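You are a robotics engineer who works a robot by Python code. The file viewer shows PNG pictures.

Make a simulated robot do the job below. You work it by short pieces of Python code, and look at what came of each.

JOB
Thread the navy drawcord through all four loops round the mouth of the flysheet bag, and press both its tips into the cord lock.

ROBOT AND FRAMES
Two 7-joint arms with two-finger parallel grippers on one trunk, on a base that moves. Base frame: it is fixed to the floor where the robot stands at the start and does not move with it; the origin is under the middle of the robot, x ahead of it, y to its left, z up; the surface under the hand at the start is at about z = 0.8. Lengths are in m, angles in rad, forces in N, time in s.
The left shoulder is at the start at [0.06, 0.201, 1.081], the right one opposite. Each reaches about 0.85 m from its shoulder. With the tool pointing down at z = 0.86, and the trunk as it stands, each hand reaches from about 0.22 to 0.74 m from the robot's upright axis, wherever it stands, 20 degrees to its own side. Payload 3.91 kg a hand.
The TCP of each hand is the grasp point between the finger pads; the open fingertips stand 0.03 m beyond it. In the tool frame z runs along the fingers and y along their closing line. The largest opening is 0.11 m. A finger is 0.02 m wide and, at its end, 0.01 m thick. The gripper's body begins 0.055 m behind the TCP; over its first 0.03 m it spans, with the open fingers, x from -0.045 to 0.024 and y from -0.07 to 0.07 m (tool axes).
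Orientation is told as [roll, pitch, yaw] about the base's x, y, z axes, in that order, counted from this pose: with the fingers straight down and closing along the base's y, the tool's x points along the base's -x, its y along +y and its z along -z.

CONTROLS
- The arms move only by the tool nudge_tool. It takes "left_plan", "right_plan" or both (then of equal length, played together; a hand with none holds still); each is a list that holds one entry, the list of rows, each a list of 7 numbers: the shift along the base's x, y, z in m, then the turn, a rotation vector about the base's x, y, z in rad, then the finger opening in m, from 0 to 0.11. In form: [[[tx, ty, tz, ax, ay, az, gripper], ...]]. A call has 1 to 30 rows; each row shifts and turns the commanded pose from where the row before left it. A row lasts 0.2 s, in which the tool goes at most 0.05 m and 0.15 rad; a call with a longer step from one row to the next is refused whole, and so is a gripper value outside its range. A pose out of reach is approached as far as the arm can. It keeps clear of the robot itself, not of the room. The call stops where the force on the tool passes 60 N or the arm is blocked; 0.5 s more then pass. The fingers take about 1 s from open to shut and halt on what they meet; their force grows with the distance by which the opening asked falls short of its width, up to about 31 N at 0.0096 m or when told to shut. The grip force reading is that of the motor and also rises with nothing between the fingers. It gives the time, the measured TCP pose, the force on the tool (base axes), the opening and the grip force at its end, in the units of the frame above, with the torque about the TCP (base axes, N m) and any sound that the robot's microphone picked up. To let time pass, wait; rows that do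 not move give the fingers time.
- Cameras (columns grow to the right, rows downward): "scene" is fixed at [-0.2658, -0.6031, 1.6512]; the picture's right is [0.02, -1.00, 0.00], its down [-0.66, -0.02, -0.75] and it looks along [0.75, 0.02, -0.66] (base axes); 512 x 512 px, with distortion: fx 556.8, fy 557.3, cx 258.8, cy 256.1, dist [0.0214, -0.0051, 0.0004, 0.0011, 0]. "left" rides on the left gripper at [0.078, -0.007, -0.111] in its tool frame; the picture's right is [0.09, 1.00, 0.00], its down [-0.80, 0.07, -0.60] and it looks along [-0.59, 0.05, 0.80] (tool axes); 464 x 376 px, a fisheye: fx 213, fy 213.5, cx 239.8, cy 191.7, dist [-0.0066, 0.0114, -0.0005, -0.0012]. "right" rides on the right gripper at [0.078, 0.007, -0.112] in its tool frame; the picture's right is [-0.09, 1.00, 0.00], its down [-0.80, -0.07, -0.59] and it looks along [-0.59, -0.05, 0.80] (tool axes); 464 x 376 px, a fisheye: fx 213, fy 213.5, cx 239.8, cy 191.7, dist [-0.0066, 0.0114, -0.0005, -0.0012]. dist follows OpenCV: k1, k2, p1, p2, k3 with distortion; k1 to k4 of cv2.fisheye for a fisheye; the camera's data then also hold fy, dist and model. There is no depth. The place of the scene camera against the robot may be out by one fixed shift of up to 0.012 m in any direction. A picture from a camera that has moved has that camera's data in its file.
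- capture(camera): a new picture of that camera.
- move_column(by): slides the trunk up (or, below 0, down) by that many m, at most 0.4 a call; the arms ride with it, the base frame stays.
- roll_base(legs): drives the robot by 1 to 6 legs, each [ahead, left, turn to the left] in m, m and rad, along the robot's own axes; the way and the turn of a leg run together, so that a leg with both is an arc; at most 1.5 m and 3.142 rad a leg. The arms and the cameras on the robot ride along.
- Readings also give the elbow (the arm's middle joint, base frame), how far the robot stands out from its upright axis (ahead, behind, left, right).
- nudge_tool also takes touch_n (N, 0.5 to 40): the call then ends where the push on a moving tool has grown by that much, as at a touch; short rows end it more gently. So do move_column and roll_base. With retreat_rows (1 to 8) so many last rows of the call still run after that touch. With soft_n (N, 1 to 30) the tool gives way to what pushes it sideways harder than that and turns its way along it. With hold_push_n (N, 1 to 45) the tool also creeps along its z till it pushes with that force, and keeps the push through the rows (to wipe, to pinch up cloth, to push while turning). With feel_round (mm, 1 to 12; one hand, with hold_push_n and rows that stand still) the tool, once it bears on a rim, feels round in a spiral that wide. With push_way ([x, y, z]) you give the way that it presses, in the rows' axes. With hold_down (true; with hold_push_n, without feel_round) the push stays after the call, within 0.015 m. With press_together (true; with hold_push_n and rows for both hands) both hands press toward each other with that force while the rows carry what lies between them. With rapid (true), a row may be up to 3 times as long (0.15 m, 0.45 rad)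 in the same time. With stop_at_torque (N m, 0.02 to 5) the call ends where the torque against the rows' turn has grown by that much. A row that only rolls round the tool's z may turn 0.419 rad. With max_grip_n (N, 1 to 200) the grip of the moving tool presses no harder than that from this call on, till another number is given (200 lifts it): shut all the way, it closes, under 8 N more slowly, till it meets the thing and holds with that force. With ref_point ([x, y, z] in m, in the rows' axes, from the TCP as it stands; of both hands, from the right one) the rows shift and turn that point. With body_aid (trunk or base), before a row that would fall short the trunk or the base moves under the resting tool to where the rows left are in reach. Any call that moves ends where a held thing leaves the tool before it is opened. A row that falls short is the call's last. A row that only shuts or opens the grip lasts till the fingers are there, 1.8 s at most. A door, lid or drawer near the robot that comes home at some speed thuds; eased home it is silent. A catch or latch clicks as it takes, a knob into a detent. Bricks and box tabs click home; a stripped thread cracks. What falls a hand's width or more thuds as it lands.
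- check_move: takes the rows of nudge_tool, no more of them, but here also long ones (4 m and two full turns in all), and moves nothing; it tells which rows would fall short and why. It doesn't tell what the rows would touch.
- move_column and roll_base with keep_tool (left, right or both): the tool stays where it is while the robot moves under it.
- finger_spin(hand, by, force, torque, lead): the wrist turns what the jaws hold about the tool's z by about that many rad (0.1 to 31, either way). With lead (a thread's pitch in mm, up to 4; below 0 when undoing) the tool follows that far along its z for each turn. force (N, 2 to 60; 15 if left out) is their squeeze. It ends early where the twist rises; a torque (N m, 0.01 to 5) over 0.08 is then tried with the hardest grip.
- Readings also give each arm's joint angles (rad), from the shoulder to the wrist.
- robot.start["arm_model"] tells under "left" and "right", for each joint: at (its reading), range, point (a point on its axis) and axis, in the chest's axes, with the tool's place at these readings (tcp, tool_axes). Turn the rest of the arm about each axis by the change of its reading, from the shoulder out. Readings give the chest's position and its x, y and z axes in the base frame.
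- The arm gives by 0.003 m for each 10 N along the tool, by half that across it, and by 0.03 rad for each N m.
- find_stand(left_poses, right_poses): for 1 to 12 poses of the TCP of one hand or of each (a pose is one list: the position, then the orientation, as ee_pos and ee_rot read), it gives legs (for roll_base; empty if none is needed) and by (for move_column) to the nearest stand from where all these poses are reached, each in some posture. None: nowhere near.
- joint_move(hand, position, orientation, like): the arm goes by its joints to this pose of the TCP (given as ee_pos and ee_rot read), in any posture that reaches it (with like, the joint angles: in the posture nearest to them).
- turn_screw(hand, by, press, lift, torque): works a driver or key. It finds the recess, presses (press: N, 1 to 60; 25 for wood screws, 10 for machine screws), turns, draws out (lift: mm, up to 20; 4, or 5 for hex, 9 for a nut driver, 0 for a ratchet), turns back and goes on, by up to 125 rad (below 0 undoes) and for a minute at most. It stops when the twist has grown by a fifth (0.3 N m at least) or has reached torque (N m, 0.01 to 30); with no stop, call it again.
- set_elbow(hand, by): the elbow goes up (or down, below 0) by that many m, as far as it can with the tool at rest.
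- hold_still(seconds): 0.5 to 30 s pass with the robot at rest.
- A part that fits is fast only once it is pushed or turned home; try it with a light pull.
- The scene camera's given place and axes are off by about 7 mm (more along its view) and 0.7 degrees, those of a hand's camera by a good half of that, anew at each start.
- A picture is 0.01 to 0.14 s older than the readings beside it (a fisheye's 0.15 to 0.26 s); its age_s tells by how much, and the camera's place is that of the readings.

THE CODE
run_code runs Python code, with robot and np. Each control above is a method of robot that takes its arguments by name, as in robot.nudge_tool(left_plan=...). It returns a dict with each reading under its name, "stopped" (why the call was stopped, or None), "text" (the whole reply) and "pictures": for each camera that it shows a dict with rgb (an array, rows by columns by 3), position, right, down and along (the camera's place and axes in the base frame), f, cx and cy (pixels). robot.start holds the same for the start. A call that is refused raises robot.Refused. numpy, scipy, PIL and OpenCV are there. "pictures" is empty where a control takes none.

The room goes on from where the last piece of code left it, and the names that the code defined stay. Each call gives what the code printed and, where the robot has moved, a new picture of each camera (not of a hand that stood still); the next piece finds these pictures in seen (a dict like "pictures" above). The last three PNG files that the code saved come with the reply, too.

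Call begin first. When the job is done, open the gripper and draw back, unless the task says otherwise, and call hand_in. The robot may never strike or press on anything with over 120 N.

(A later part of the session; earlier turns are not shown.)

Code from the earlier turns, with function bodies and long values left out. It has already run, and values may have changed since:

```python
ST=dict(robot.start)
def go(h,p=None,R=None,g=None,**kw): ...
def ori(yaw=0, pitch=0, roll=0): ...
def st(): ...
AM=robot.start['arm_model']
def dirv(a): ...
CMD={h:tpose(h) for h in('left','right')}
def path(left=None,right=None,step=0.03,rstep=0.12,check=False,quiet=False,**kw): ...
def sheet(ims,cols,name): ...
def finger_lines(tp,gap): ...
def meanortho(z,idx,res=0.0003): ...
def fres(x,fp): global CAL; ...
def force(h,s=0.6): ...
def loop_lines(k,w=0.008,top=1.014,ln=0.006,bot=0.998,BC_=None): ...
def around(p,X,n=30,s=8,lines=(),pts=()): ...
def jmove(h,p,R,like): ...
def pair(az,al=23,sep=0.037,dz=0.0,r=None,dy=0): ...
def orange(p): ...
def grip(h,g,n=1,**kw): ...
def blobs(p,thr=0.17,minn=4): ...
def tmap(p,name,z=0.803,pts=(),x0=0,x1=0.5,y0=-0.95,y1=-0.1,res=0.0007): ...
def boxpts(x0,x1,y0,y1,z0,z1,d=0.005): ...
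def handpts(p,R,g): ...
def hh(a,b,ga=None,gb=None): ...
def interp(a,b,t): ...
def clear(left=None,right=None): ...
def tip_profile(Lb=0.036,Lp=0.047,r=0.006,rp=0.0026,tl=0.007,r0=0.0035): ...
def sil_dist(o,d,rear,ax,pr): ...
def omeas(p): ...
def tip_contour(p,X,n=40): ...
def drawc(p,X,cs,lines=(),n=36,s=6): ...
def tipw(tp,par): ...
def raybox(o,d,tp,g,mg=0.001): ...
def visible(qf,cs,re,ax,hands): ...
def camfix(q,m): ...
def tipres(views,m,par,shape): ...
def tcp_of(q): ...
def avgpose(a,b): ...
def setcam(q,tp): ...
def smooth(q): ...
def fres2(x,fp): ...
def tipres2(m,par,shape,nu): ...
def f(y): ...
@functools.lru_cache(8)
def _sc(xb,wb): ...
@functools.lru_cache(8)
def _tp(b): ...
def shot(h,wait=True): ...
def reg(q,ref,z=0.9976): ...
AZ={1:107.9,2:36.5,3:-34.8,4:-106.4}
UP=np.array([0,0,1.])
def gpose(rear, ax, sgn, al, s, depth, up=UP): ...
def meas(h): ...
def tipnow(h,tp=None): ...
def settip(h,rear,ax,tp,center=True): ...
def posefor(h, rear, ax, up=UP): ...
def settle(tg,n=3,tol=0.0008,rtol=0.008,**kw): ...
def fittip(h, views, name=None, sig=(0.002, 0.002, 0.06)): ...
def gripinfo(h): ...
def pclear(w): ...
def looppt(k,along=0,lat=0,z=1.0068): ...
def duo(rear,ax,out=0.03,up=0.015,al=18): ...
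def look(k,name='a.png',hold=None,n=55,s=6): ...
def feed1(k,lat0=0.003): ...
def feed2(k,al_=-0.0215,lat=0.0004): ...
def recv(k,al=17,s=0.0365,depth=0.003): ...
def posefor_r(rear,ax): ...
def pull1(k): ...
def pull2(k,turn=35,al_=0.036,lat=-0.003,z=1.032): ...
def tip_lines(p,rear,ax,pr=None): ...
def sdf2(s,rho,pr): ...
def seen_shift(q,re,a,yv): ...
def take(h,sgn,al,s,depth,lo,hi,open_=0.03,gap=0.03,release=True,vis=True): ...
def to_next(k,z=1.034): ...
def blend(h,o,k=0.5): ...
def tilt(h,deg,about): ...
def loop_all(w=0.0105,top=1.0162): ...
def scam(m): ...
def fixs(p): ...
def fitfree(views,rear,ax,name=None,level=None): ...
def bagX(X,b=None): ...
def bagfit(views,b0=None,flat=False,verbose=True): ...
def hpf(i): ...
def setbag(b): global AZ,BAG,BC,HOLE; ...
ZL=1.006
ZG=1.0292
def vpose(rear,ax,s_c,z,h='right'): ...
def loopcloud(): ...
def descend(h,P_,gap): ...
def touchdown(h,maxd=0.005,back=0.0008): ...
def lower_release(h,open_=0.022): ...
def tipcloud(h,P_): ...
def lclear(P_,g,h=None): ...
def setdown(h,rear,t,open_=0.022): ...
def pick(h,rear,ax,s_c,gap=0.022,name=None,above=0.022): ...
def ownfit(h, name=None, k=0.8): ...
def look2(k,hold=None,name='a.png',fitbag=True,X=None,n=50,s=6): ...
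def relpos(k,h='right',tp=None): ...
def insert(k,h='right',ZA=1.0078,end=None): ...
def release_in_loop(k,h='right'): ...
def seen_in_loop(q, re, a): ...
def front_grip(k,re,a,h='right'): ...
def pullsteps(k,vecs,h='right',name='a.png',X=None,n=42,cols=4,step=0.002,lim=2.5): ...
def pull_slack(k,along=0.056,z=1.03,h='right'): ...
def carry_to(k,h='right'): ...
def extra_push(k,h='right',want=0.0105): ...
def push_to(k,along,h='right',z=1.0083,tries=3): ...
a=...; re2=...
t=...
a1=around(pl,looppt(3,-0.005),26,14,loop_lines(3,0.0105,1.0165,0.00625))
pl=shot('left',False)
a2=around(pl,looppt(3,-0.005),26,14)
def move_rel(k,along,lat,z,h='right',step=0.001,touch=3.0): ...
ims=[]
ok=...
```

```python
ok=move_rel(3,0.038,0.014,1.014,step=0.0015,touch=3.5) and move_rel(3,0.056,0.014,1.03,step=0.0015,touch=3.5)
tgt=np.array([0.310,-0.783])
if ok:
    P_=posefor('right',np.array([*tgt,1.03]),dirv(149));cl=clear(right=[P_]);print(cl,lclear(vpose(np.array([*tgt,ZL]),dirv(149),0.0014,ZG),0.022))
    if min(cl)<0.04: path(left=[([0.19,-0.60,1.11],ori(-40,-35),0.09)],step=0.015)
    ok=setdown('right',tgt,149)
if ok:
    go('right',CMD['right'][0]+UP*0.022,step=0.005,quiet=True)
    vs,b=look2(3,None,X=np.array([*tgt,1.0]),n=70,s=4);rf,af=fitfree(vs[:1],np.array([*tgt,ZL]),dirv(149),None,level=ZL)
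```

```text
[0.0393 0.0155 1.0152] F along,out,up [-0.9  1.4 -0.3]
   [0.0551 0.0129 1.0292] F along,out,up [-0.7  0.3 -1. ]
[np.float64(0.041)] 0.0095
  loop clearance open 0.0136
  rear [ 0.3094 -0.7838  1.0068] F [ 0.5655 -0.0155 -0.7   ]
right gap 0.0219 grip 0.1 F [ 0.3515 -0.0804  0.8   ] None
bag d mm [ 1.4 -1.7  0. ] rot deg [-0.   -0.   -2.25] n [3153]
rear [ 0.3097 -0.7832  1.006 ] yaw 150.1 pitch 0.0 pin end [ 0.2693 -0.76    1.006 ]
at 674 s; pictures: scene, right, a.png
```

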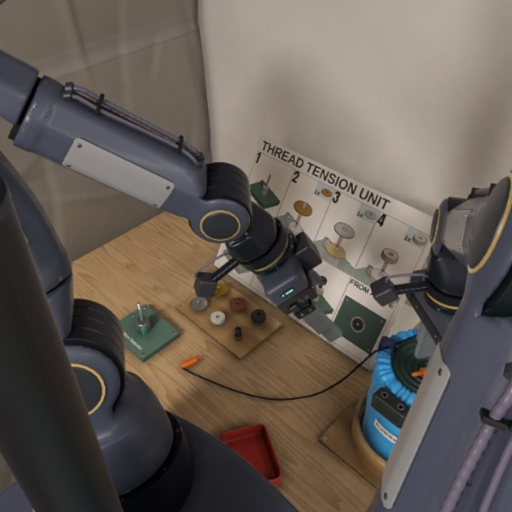

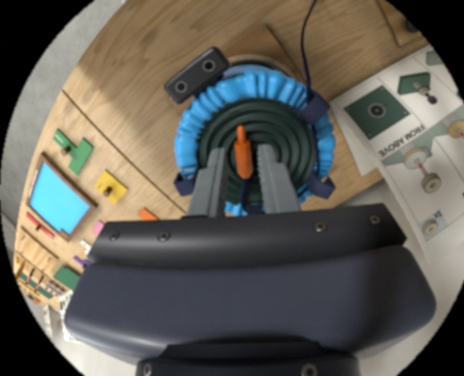

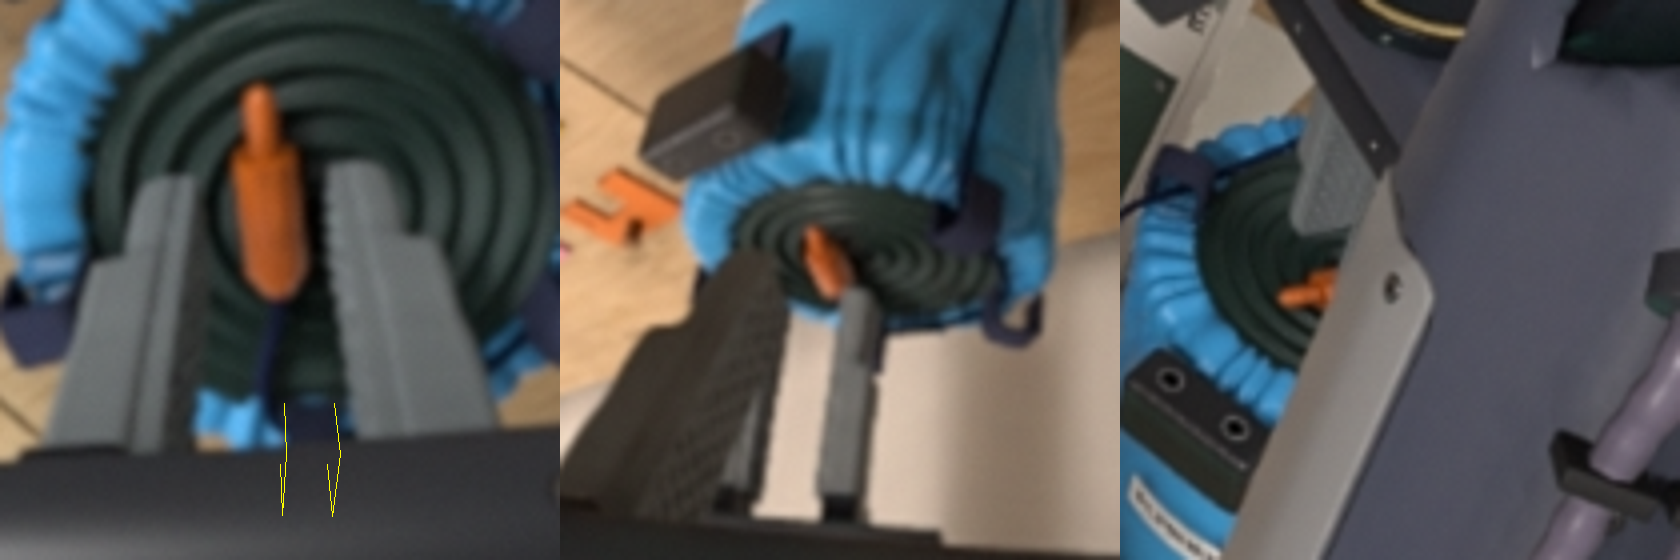

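```python
ok=pick('right',rf,af,0.0012)
if ok:
    go('right',CMD['right'][0]+UP*0.025,step=0.004,touch_n=4,quiet=True);ownfit('right')
    P_=posefor('right',looppt(3,0.048,0.006,1.031),dirv(AZ[3]-90));print(clear(right=[P_]))
    r=go('right',*P_,step=0.004,rstep=0.07,touch_n=4,quiet=True)
    ok=not r['stopped'] and move_rel(3,0.07,0.008,1.028,step=0.0015,touch=3.5) and move_rel(3,0.092,0.008,1.028,step=0.0015,touch=3.5)
    ownfit('right',k=0.5)
if ok:
    t_=AZ[4]-90
    W=[posefor('right',looppt(4,-0.055,0.03,1.031),dirv(t_+30)),posefor('right',looppt(4,-0.066,0.01,1.031),dirv(t_)),posefor('right',looppt(4,-0.0585,0.0,1.03),dirv(t_))]
    print(clear(right=W));r=path(right=W,step=0.004,rstep=0.06,touch_n=4,quiet=True)
vs,b=look2(4,'right');st()
```

```text
loop clearance 0.0092
  settled right 2 [ 0.6  0.1 -0.2] 0.29
  settled right 2 [-1.   0.8 -0. ] 0.5
  at [ 1.   0.8 -0.4] F [ 0.336  -0.6458  0.6   ]
right gap 0.0109 grip 31.5 F [-0.3282  0.9286  0.9   ] None
right corners (s, height above axis) mm [(np.float64(-9.1), np.float64(-7.3)), (np.float64(10.9), np.float64(-7.3))]
fit d(along,perp) mm [ 0.1 -0.3] pitch,yaw deg [-0.2 -0.9] other cam shift [0. 0. 0.] sd [0.3 0.5 0.8]
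right corners (s, height above axis) mm [(np.float64(-9.3), np.float64(-7.5)), (np.float64(10.7), np.float64(-7.5))]
[np.float64(0.078)]
   [0.07   0.0088 1.0282] F along,out,up [ 0.2  1.1 -0.4]
   [0.0946 0.0092 1.0275] F along,out,up [-1.   0.6  0.5]
fit d(along,perp) mm [0.1 0.1] pitch,yaw deg [-0.5  0.2] other cam shift [0. 0. 0.] sd [0.3 0.5 0.8]
right corners (s, height above axis) mm [(np.float64(-9.4), np.float64(-7.3)), (np.float64(10.6), np.float64(-7.5))]
[np.float64(0.149), np.float64(0.131), np.float64(0.119)]
bag d mm [ 2.6 -2.2  0. ] rot deg [ 0.   -0.   -2.46] n [5615]
left [ 0.2037 -0.6296  1.1105] [ -0.3 -34.9 -34.8] F [-0.4, -0.2, -0.8] gap 0.0898 0.1 q [-0.503, -0.031, -0.089, 2.391, -0.49, 0.358, 0.145]
right [ 0.3367 -0.8468  1.0551] [  0.6  -0.3 -18.6] F [0.1, 0.8, 0.1] gap 0.0109 30.8 q [-0.44, 0.614, -0.244, 1.637, -0.232, 0.991, 0.693]
base [-0.1486 -0.7229 -0.001 ] t 706.1 trunk [-0.585, 0.005]
at 706 s; pictures: scene, right, a.png
```

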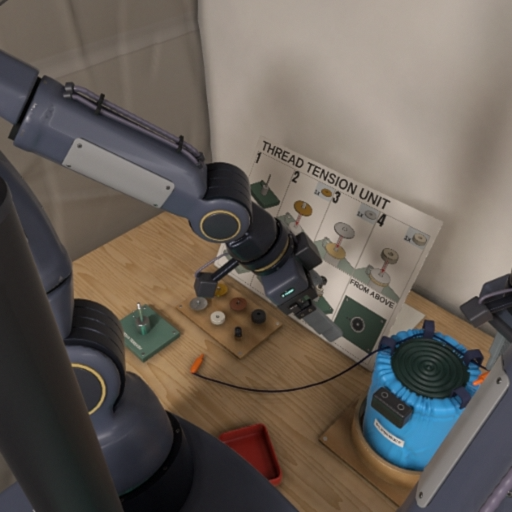

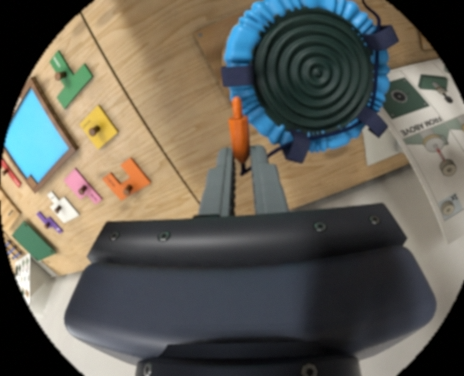

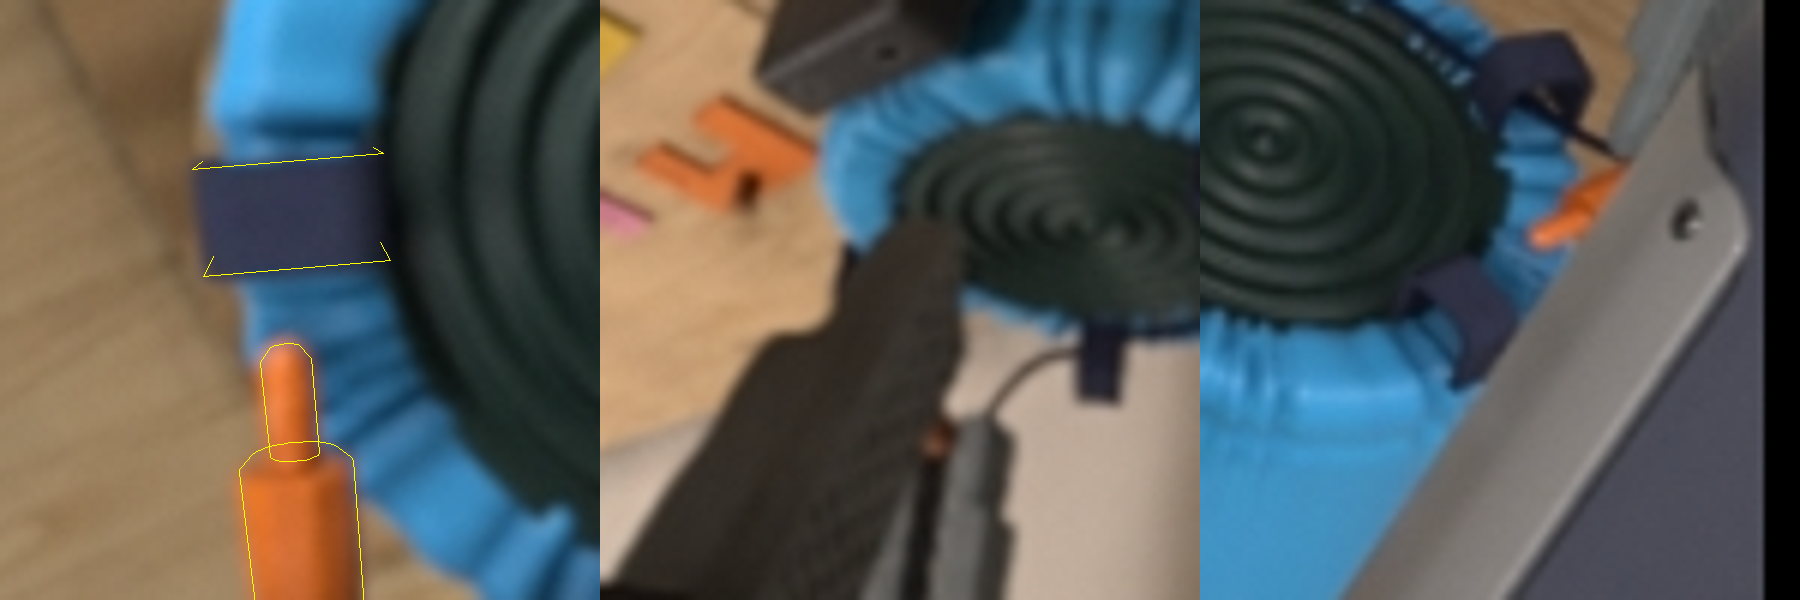

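```python
setbag(np.array([.0024,-.0021,0,0,0,np.radians(-2.45)]))
path(left=[([0.2,-0.635,1.11],ori(-45,-35),0.1)],step=0.015)
ok=insert(4,ZA=1.008)
if not ok and relpos(4)[0]>-0.04 and np.linalg.norm(force('right'))<2: ok=push_to(4,-0.0187)
print(ok);vs,b=look2(4,'right')
```

```text
BC [ 0.3033 -0.7662  0.998 ] AZ {1: np.float64(105.4), 2: np.float64(34.0), 3: np.float64(-37.2), 4: np.float64(-108.8)}
ERR left [-0.0042 -0.0003 -0.0017] 0.008786514992591478
  settled right 1 [-0.4  0.3  0.4] 0.28
  settled right 1 [-0.3  0.3  0.2] 0.29
  along,lat,z [-0.0326 -0.0009  1.0071] F [-0.1375  0.1452  0.5   ]
  along,lat,z [-0.0176  0.0012  1.0084] F [-0.4164  0.2944 -0.7   ]
True
bag d mm [ 1.4 -1.7  0. ] rot deg [ 0.   -0.   -2.61] n [5538]
at 719 s; pictures: scene, right, left, a.png
```

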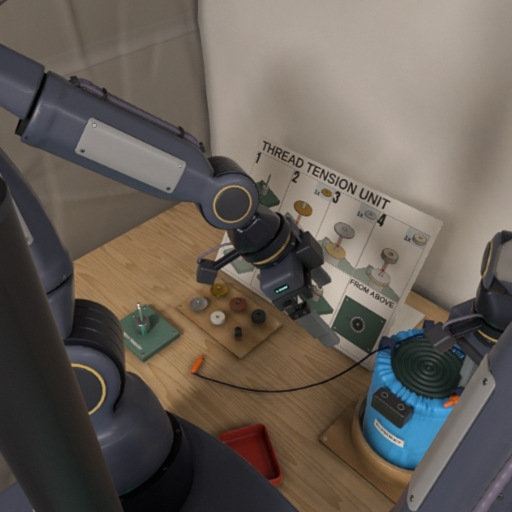

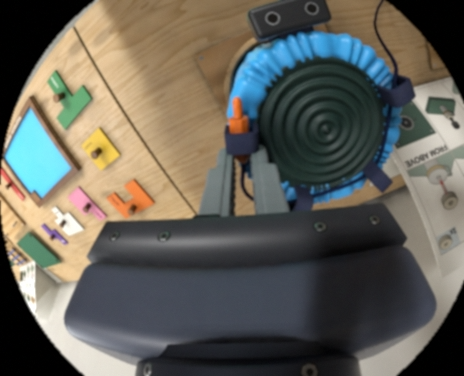

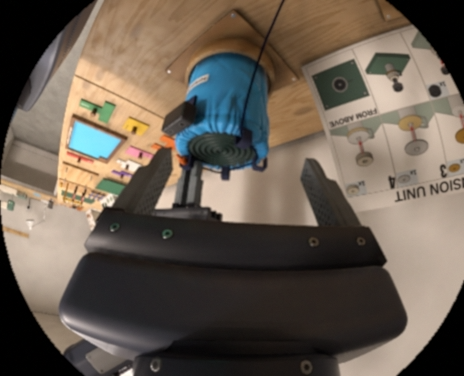

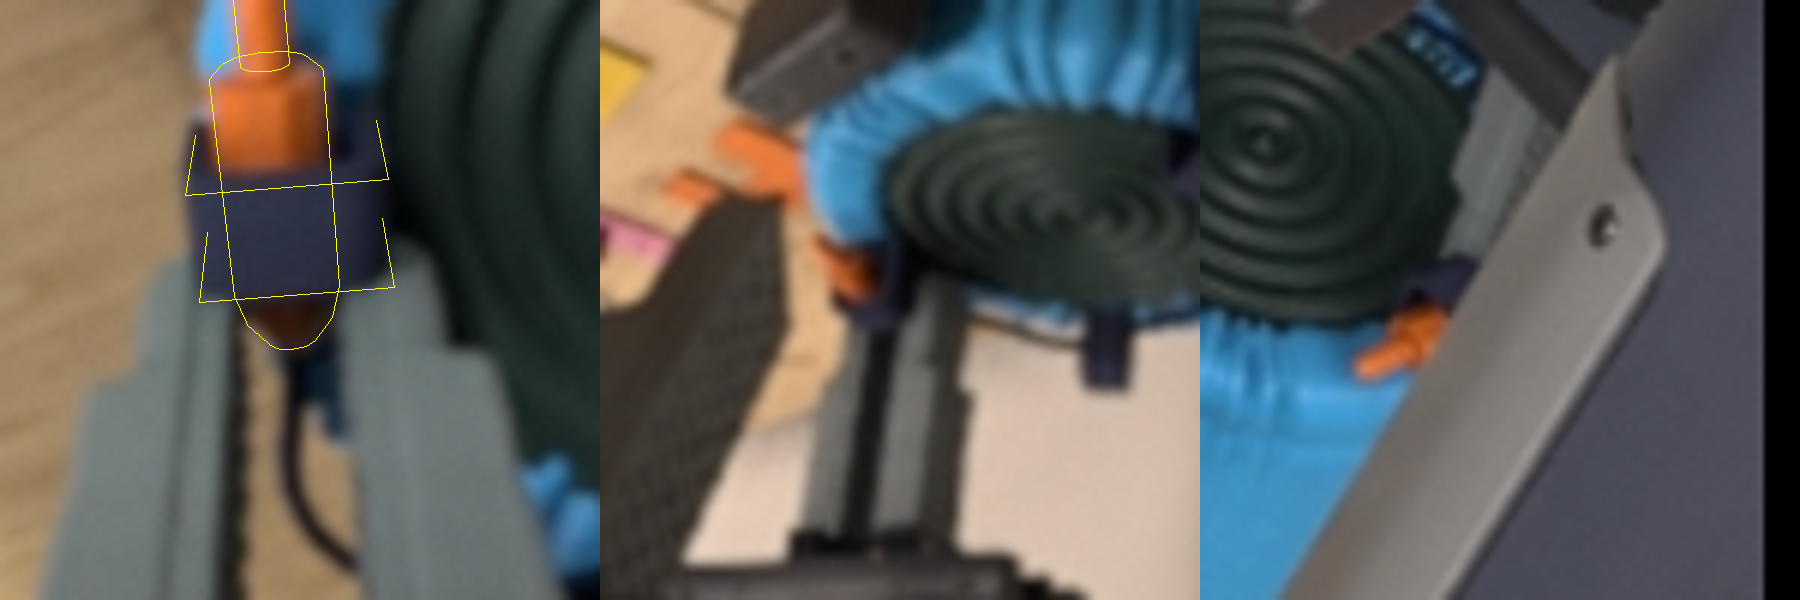

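```python
re,a=release_in_loop(4);re[2]=ZL;a=a*[1,1,0];a/=np.linalg.norm(a)
q=shot('right');re2=seen_in_loop(q,re,a);sa=(re2+a*.0348-looppt(4))@dirv(AZ[4]-90);print('shoulder along',sa)
im1=around(q,looppt(4,0.0),50,6,tip_lines(q,re2,a))
ok=sa>0.014 and abs((re2-re)@a)<0.003 and front_grip(4,re2,a);print(ok)
sheet([im1,around(shot('right'),looppt(4,0.0),50,6),around(shot('left',False),looppt(4,0.0),50,6)],3,'a.png')
```

```text
STOPPED stopped in row 3 (right hand): the force on the tool changed by as much as was asked; the commanded pose now lies on the row's line, as far along as the tool got []
   [-0.0167  0.0013  1.0067] [ 2.5253 -0.7766  0.1   ]
right gap 0.0198 grip 0.7 F [-1.2452  1.0244  2.1   ] None
  seen shift [-1.2 -1.1  0.2] 27
shoulder along 0.016803253710871404
  loop clearance 0.0023
  settled right 0 [0.2 0.5 0.5] 0.17
  settled right 2 [-0.4 -0.  -0.9] 0.42
  at [ 0.2 -0.2 -0.3] F [ 0.428   0.1297 -0.1   ]
right gap 0.0138 grip 31.1 F [-3.0385 -2.4633  0.9   ] None
BAD GAP
False
at 739 s; pictures: scene, right, a.png
```

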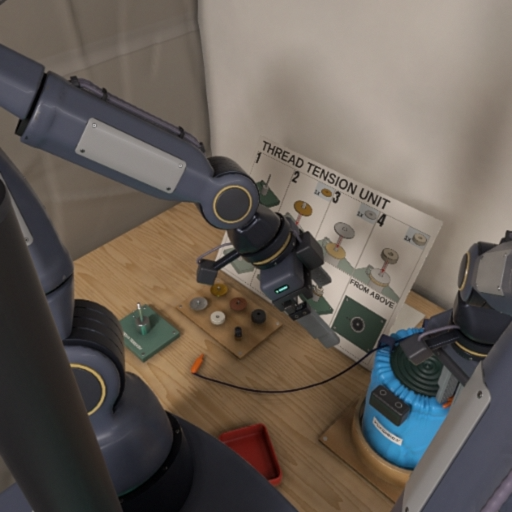

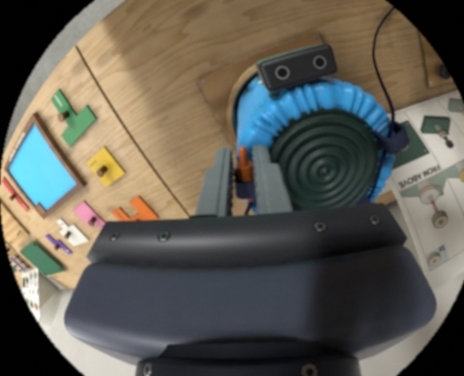

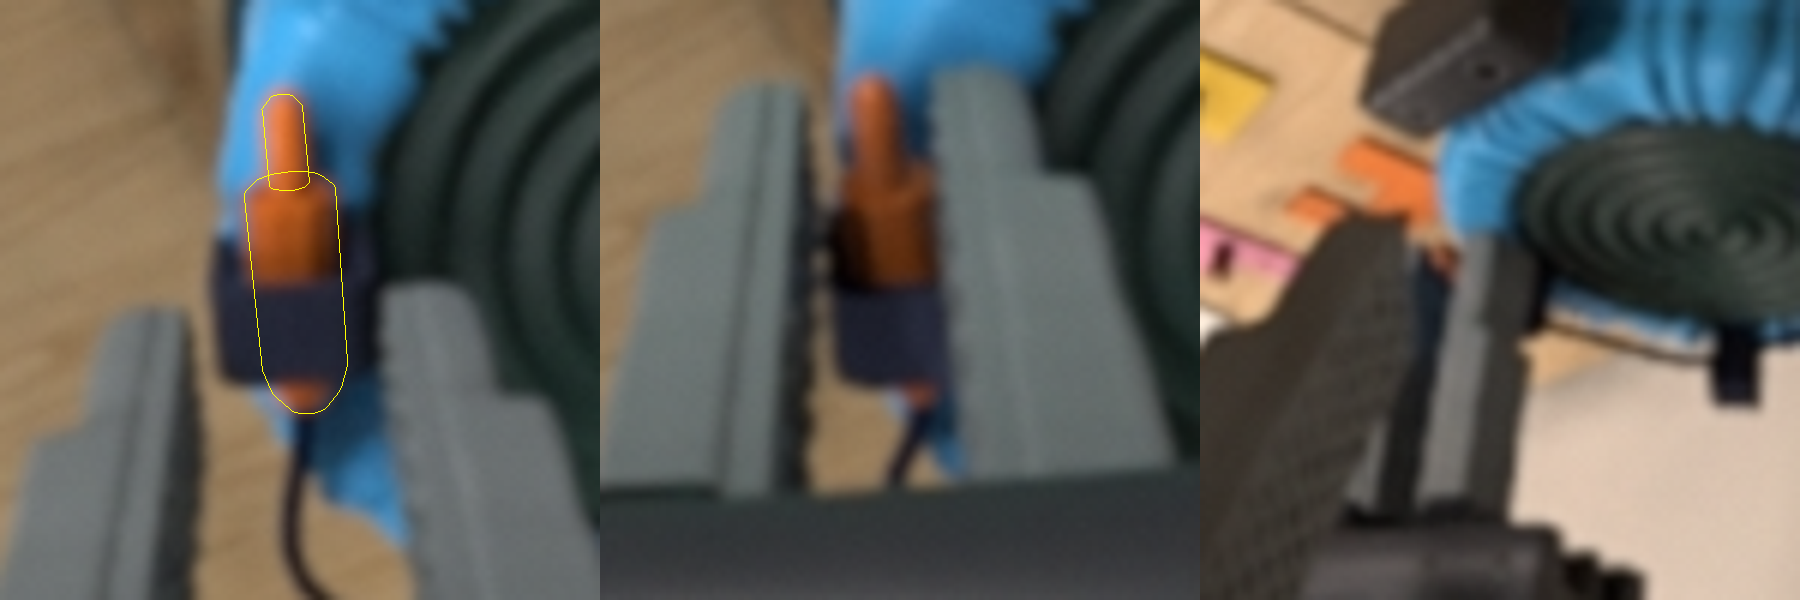

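```python
import inspect
print(st())
```

```text
left [ 0.204  -0.635   1.1118] [ -0.6 -34.8 -44.7] F [0.5, 0.7, -0.3] gap 0.0996 0.1 q [-0.499, -0.014, -0.152, 2.354, -0.119, 0.38, -0.41]
right [ 0.2651 -0.8204  1.0293] [  0.2   0.3 -19.1] F [-4.3, 0.9, -0.3] gap 0.0138 31.0 q [-0.555, 0.552, -0.257, 1.902, -0.26, 0.836, 0.845]
base [-0.1486 -0.7229 -0.001 ] t 738.0 trunk [-0.585, 0.005]
None
at 739 s; pictures: none, as the robot has not moved
```

```python
print('re2',re2,a, 'along',(re2-looppt(4))@dirv(AZ[4]-90))
grip('right',0.026,3); print(force('right'))
r=go('right',CMD['right'][0]+UP*0.026,step=0.003,touch_n=3,quiet=True); print(force('right'))
q=shot('right'); ql=shot('left',False); qs=fixs(shot('scene',False))
b=bagfit([q],flat=True)
sheet([around(v,looppt(4,0.0),50,6,loop_lines(4,0.0105,1.0165,0.00625)+tip_lines(v,re2,a) if v is q else []) for v in (q,ql,qs)],3,'a.png')
```

```text
re2 [ 0.3002 -0.831   1.006 ] [-0.9453  0.3263 -0.    ] along -0.017996542072493
right gap 0.0258 grip 0.1 F [0.3786 0.9092 0.4   ] None
[-1.0051 -0.5384  0.1   ]
STOPPED stopped in row 2 (right hand): the force on the tool changed by as much as was asked; the commanded pose now lies on the row's line, as far along as the tool got []
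[-1.7962 -1.0118  0.3   ]
bag d mm [ 2.6 -0.1  0. ] rot deg [ 0.   -0.   -3.54] n [4263]
at 745 s; pictures: scene, right, a.png
```

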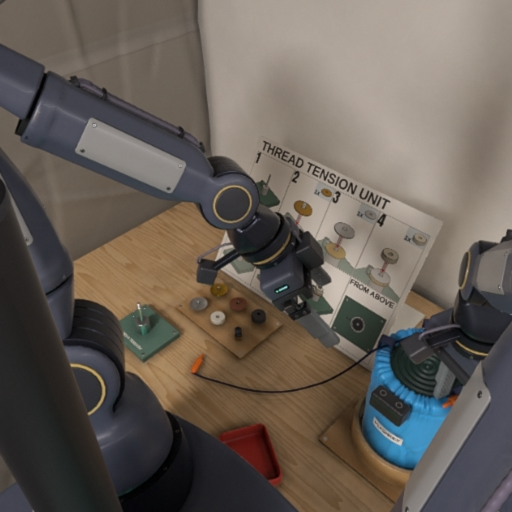

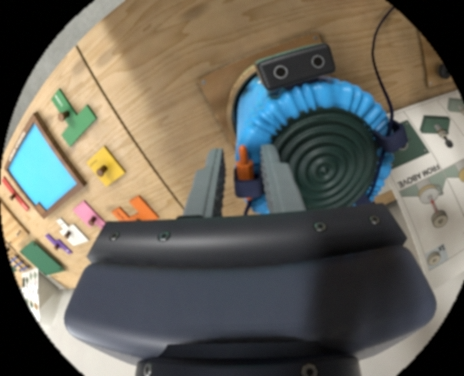

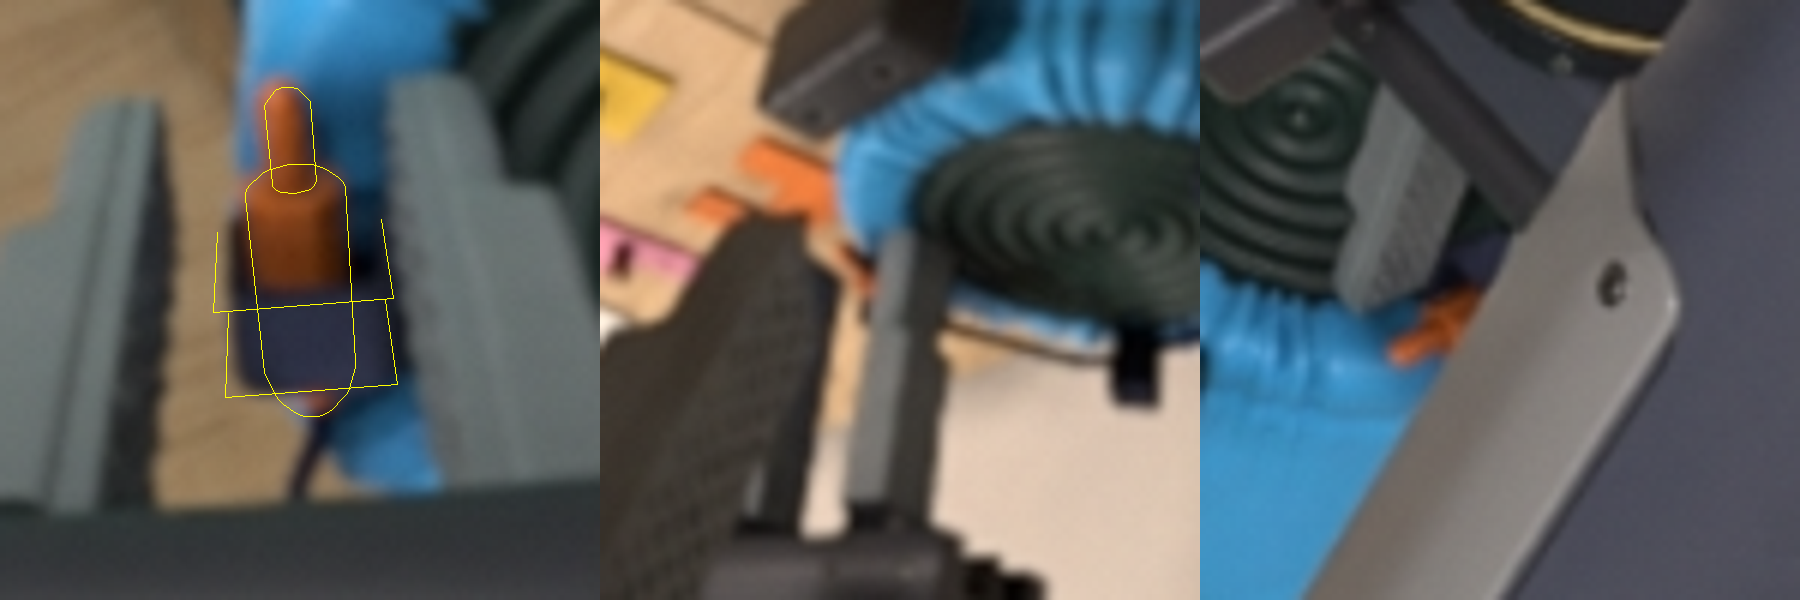

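```python
setbag(b); t=dirv(AZ[4]-90)
print(meas('right')[0], (meas('right')[0]-looppt(4))@t, (meas('right')[0]-looppt(4))@dirv(AZ[4]))
r=go('right',CMD['right'][0]+t*0.002,step=0.002,touch_n=4,quiet=True); print(force('right',1.0))
r=go('right',CMD['right'][0]+UP*0.02,step=0.003,touch_n=4,quiet=True); print(force('right',1.0))
q=shot('right'); ql=shot('left',False); qs=fixs(shot('scene',False))
b=bagfit([q],flat=True); setbag(b)
re2=seen_in_loop(q,re2,a); print('rear along/lat',(re2-looppt(4))@dirv(AZ[4]-90),(re2-looppt(4))@dirv(AZ[4]))
sheet([around(v,looppt(4,0.0),50,6,loop_lines(4,0.0105,1.0165,0.00625)+tip_lines(v,re2,a) if v is q else []) for v in (q,ql,qs)],3,'a.png')
```

```text
BC [ 0.3035 -0.7642  0.998 ] AZ {1: np.float64(104.4), 2: np.float64(33.0), 3: np.float64(-38.3), 4: np.float64(-109.9)}
[ 0.2659 -0.821   1.0304] 0.01595885743176157 0.0039196165748368985
[ 0.6952 -0.4435 -0.6   ]
[ 0.6536  0.6187 -0.3   ]
bag d mm [ 1.8 -0.6 -0. ] rot deg [ 0.   -0.   -3.34] n [4729]
BC [ 0.3027 -0.7647  0.998 ] AZ {1: np.float64(104.6), 2: np.float64(33.2), 3: np.float64(-38.1), 4: np.float64(-109.7)}
  seen shift [1.2 1.2 0.1] 32
rear along/lat -0.018877866050003408 0.0022756048635514518
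at 750 s; pictures: scene, right, a.png
```

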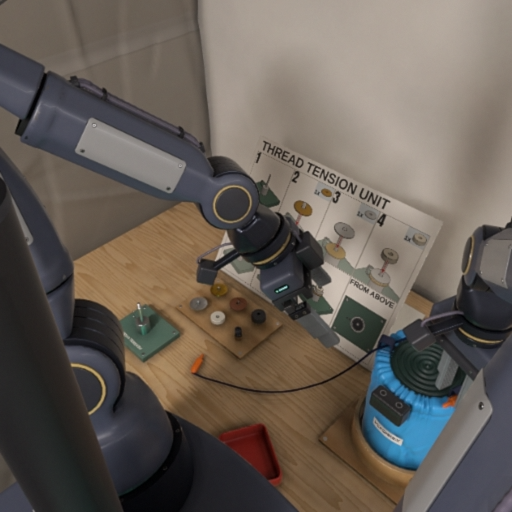

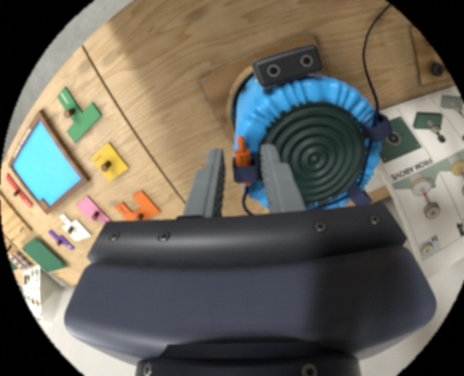

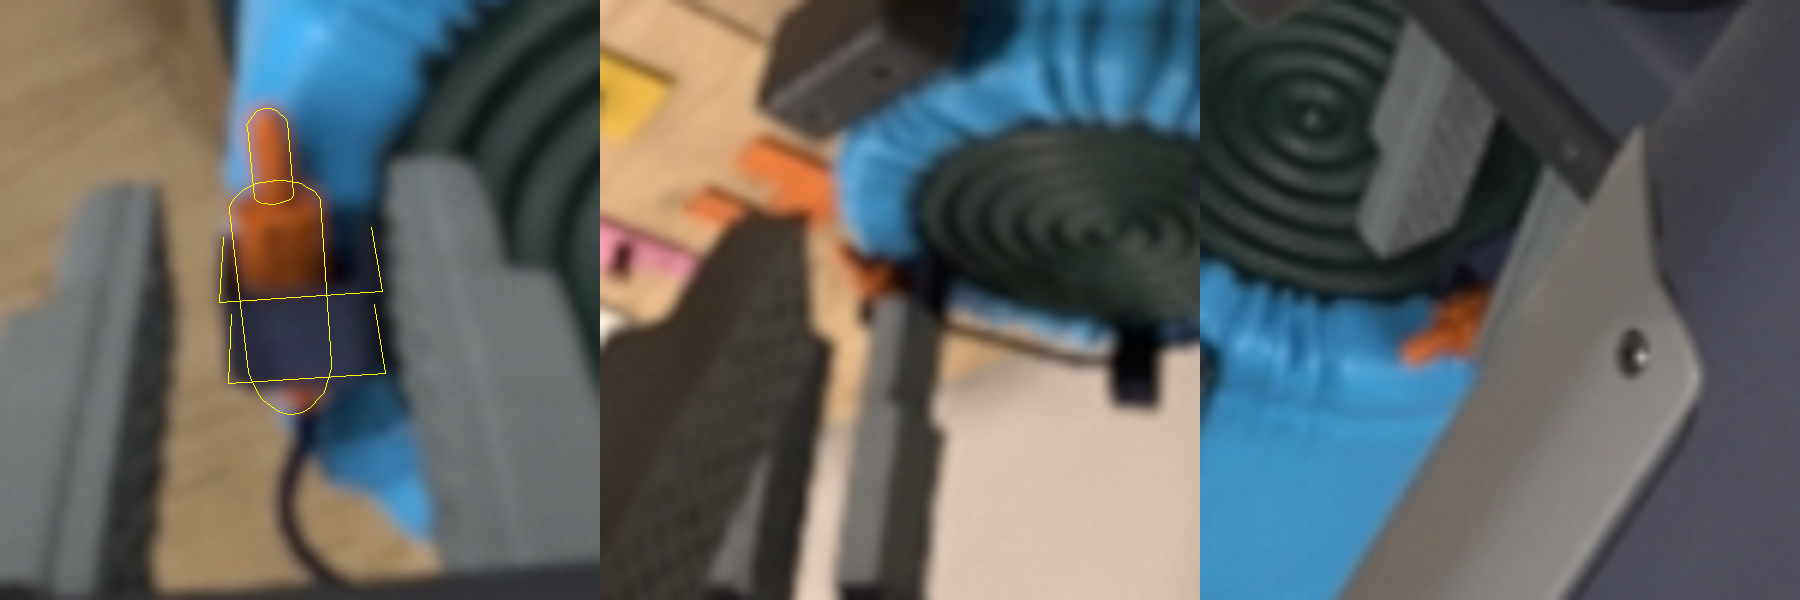

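```python
k=4;t=dirv(AZ[k]-90);s_c=0.0192-(re2-looppt(k))@t
ok=pick('right',re2,a,s_c,gap=0.026,above=0.024);print(ok)
vs,_=look2(4,'right',fitbag=False,X=looppt(4,0.004))
```

```text
loop clearance 0.0029
  settled right 1 [ 0.4  0.1 -0.5] 0.37
  settled right 0 [0.  0.6 0.1] 0.4
  at [-0.2 -0.3 -0.9] F [ 0.0687 -0.0726  0.6   ]
right gap 0.0106 grip 31.1 F [0.2837 2.6095 0.4   ] None
right corners (s, height above axis) mm [(np.float64(28.8), np.float64(-6.1)), (np.float64(48.8), np.float64(-6.1))]
True
at 756 s; pictures: scene, right, a.png
```

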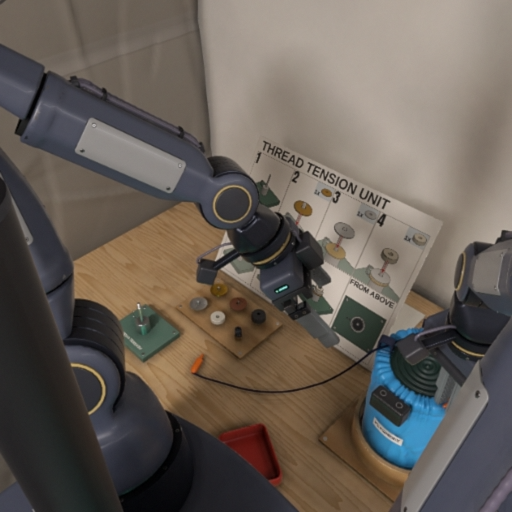

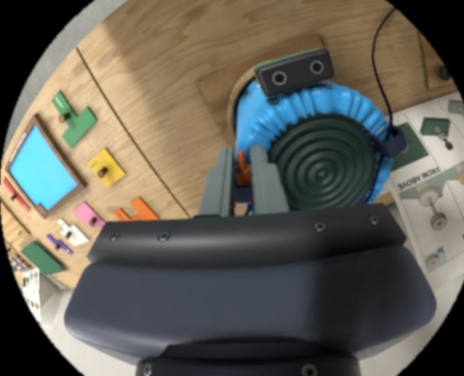

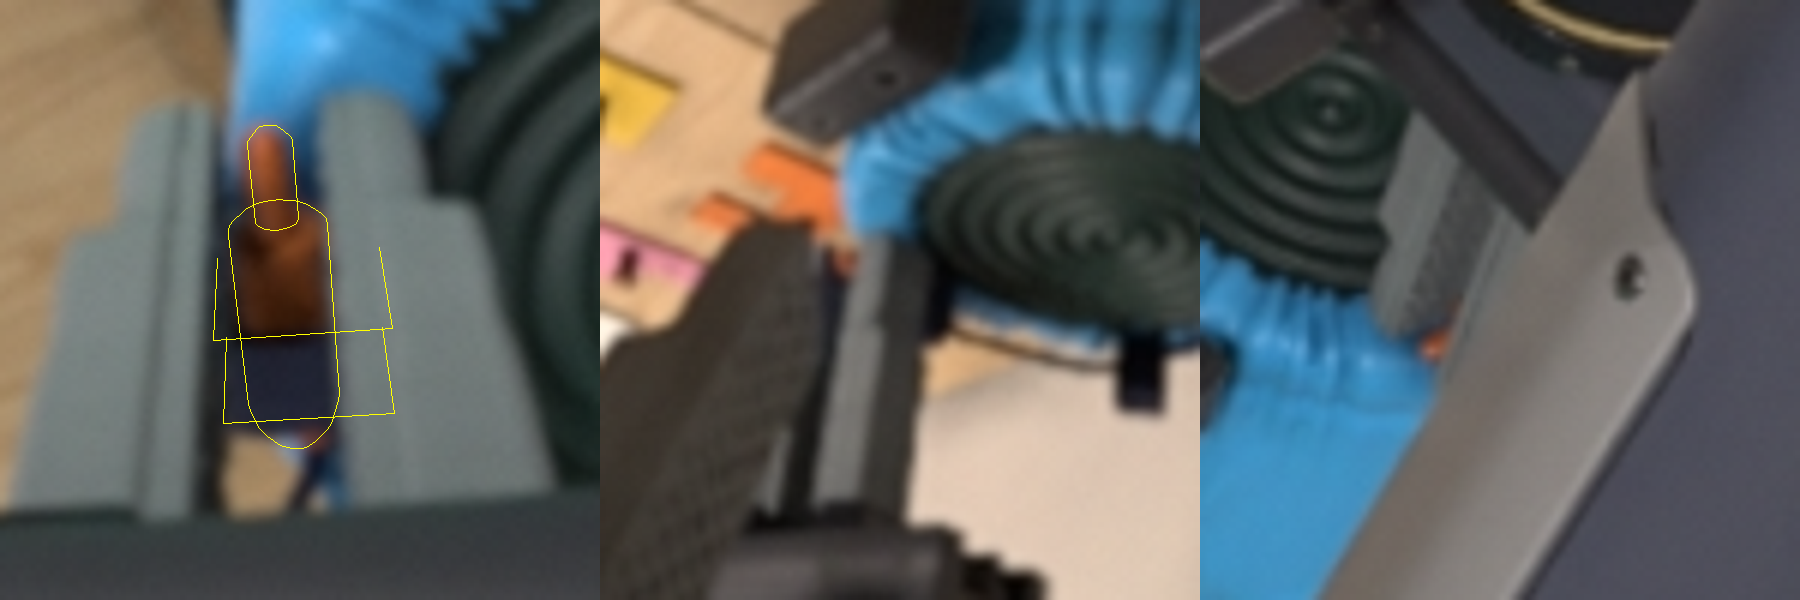

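```python
h='right';k=4;t=dirv(AZ[k]-90)
e=relpos(k,h);print(e)
r=go(h,CMD[h][0]-dirv(AZ[k])*0.0012+UP*0.0007,step=0.001,touch_n=4,quiet=True);print(relpos(k,h).round(4),force(h,1.0))
r=go(h,CMD[h][0]+t*0.0115+UP*0.0005,step=0.0015,touch_n=3,quiet=True)
print('  ',relpos(k,h).round(4),force(h,1.0),ST[h+'_finger_gap'])
vs,_=look2(4,'right',fitbag=True,X=looppt(4,0.008))
```

```text
[-0.0189  0.0018  1.006 ]
[-0.0202  0.0013  1.0061] [-0.0039 -0.1414 -0.3   ]
   [-0.0076  0.0007  1.0056] [ 0.2711 -0.4319 -0.3   ] 0.0106
bag d mm [ 2.2 -0.5 -0. ] rot deg [ 0.    0.   -3.38] n [3953]
at 761 s; pictures: scene, right, a.png
```

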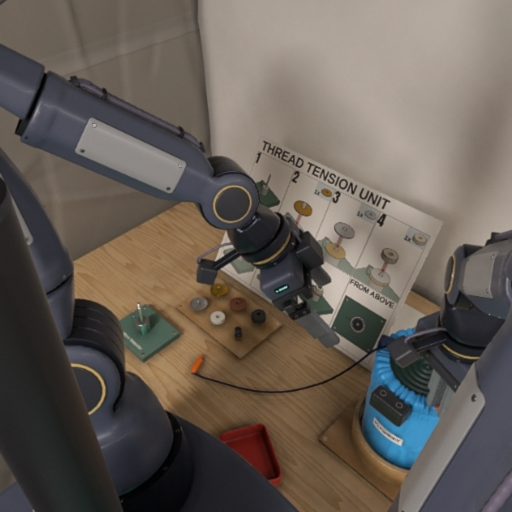

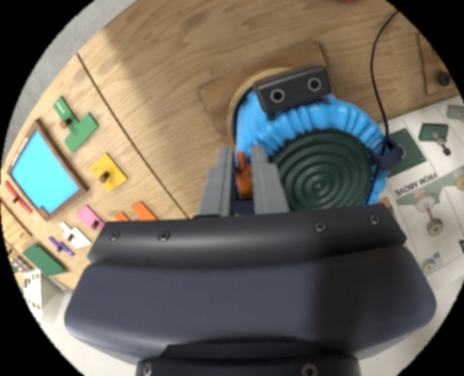

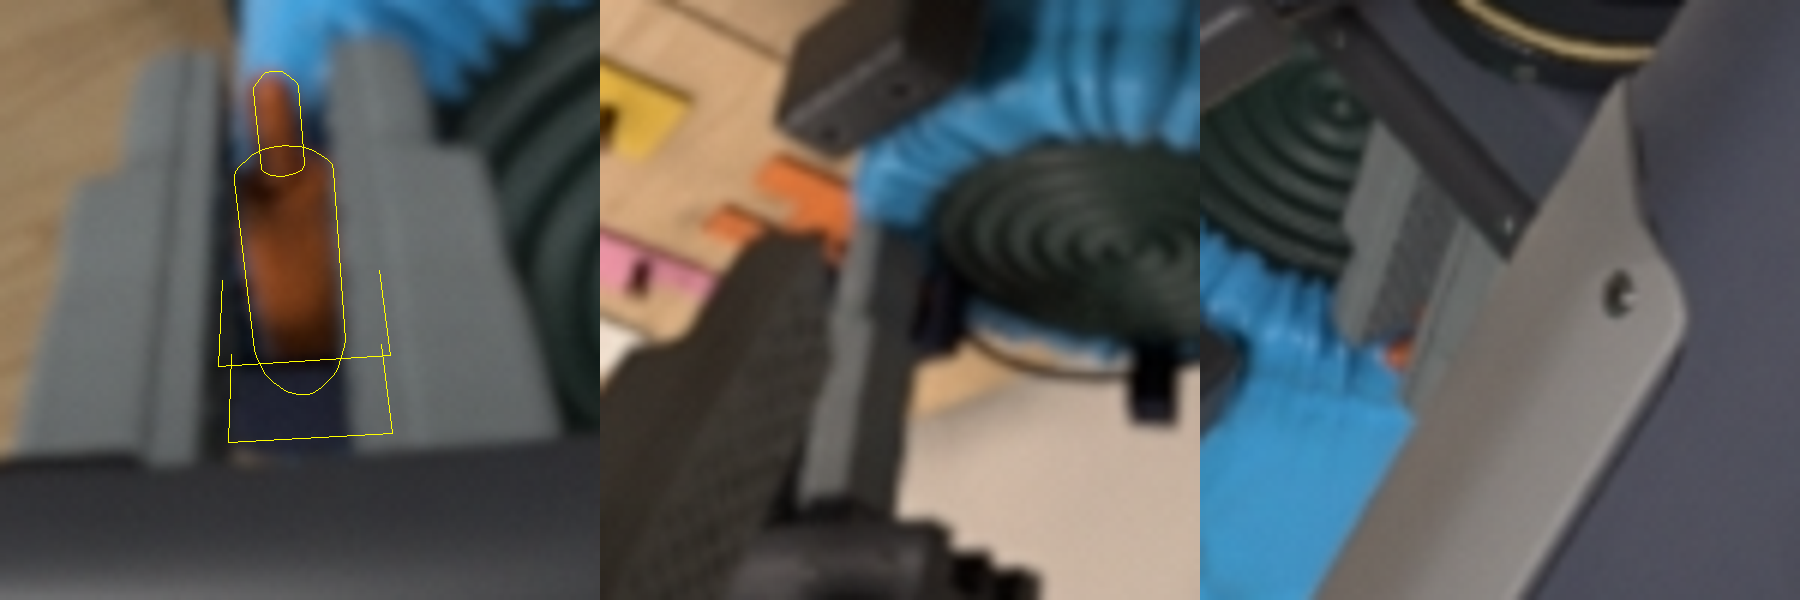

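```python
h='right';k=4;t=dirv(AZ[k]-90)
re,a=tipnow(h);grip(h,0.026,3);re[2]=ZL;a=a*[1,1,0];a/=np.linalg.norm(a)
P_=vpose(re,a,0.0198-(re-looppt(k))@t,ZG,h)
p=meas(h)[0];r=go(h,CMD[h][0]+(P_[0]-p)+UP*0.001,step=0.003,touch_n=3,quiet=True)
q=shot(h);re=seen_in_loop(q,re,a);P_=vpose(re,a,0.0198-(re-looppt(k))@t,ZG,h);settle({h:P_},n=2,touch_n=3)
print('rear',(re-looppt(k))@t,(re-looppt(k))@dirv(AZ[k]))
grip(h,0.0,2)
if 0.0098<ST[h+'_finger_gap']<0.0122: settip(h,re,a,meas(h));gripinfo(h)
else: print('BAD GAP')
vs,_=look2(4,'right',fitbag=True,X=looppt(4,0.008))
for hh_ in('left','right'):
    print(hh_,[ (np.round(j['range'],2).tolist()) for j in robot.start['arm_model'][hh_]['joints']] if 'joints' in robot.start['arm_model'][hh_] else robot.start['arm_model'][hh_].keys())
```

```text
right gap 0.0258 grip 0.0 F [0.214  0.0649 0.3   ] None
  seen shift [0.7 1.  0.3] 35
  settled right 2 [0.3 0.1 1.5] 0.26
rear -0.0067459578740318655 0.0016669186436209077
right gap 0.0108 grip 31.4 F [0.0039 0.1414 0.2   ] None
right corners (s, height above axis) mm [(np.float64(17.3), np.float64(-6.9)), (np.float64(37.3), np.float64(-6.9))]
bag d mm [ 1.9 -0.6  0. ] rot deg [ 0.   -0.   -3.47] n [4508]
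left dict_keys(['at', 'range', 'point', 'axis', 'slides', 'tcp', 'tool_axes'])
right dict_keys(['at', 'range', 'point', 'axis', 'slides', 'tcp', 'tool_axes'])
at 766 s; pictures: scene, right, a.png
```

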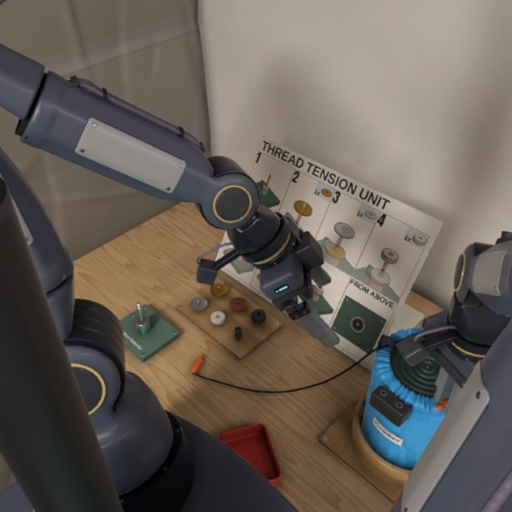

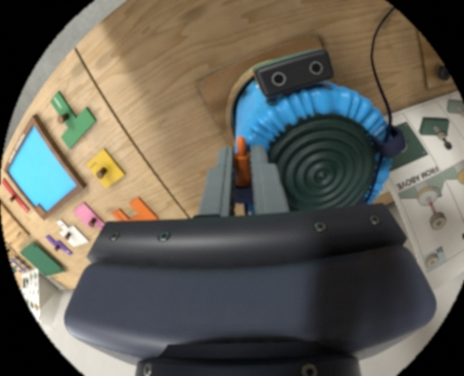

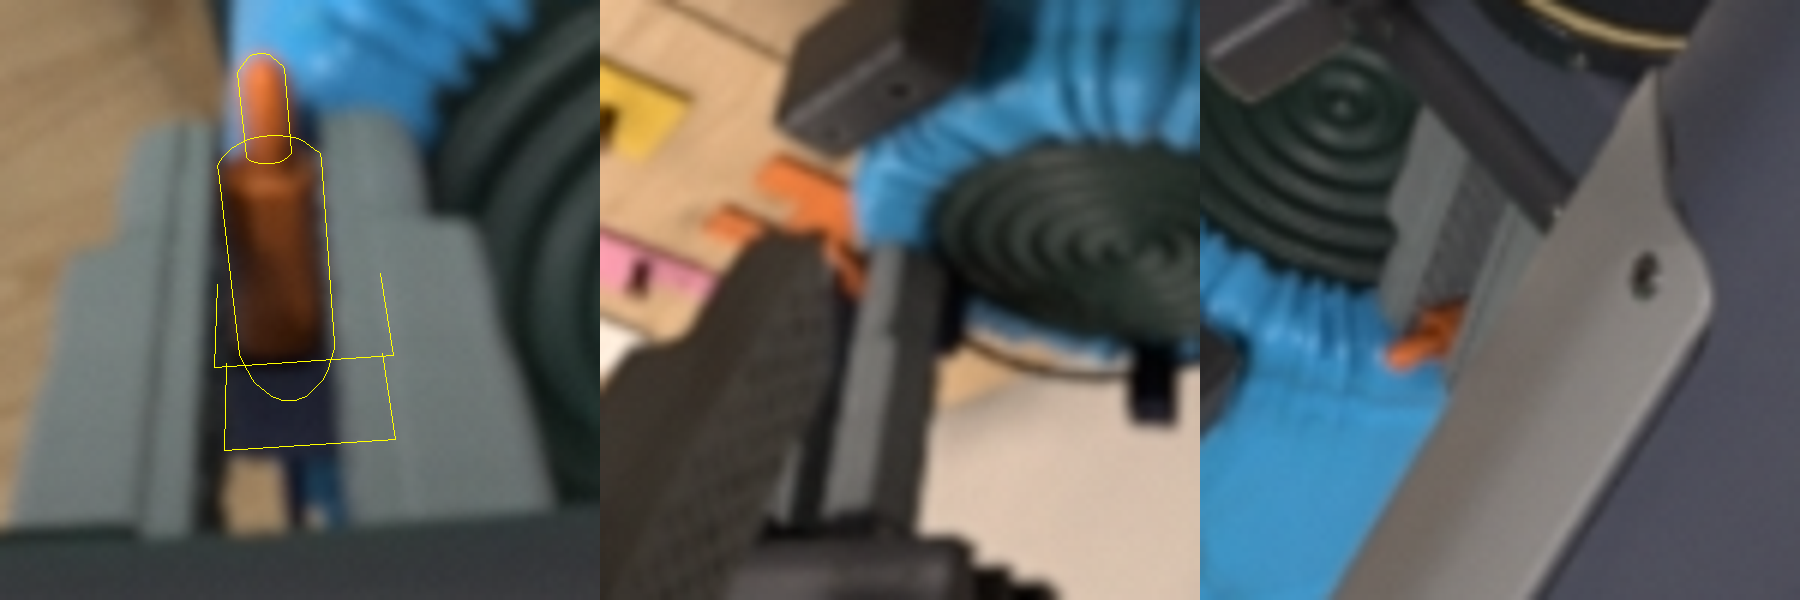

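```python
ok=True
for w in [(0,0.001,1.0075),(0.001,0.0025,1.008),(0.004,0.0045,1.008),(0.008,0.008,1.008),(0.013,0.010,1.0085),(0.02,0.01,1.009)]:
    ok=move_rel(4,*w)
    if not ok: break
print(ok,ST['right_finger_gap'])
vs,_=look2(4,'right',fitbag=True,X=looppt(4,0.012))
print(np.round(AM['left']['range'],2).tolist(),np.round(AM['right']['range'],2).tolist())
```

```text
[-0.0017  0.0006  1.0083] F along,out,up [-0.2  0.3  0.7]
   [0.0015 0.0017 1.0066] F along,out,up [-0.8  0.1 -0.1]
STOPPED stopped in row 5 (right hand): the force on the tool changed by as much as was asked; the commanded pose now lies on the row's line, as far along as the tool got []
   [0.0034 0.0034 1.0076] F along,out,up [ 1.1 -1.2 -0.6]
False 0.0108
bag d mm [ 1.2 -0.  -0. ] rot deg [ 0.    0.   -3.42] n [4139]
[[-2.25, 2.25], [-1.47, 2.06], [-2.57, 2.57], [0.03, 2.65], [-2.86, 2.86], [-2.01, 2.01], [-3.0, 3.0]] [[-2.25, 2.25], [-1.47, 2.06], [-2.57, 2.57], [0.03, 2.65], [-2.86, 2.86], [-2.01, 2.01], [-3.0, 3.0]]
at 774 s; pictures: scene, right, a.png
```

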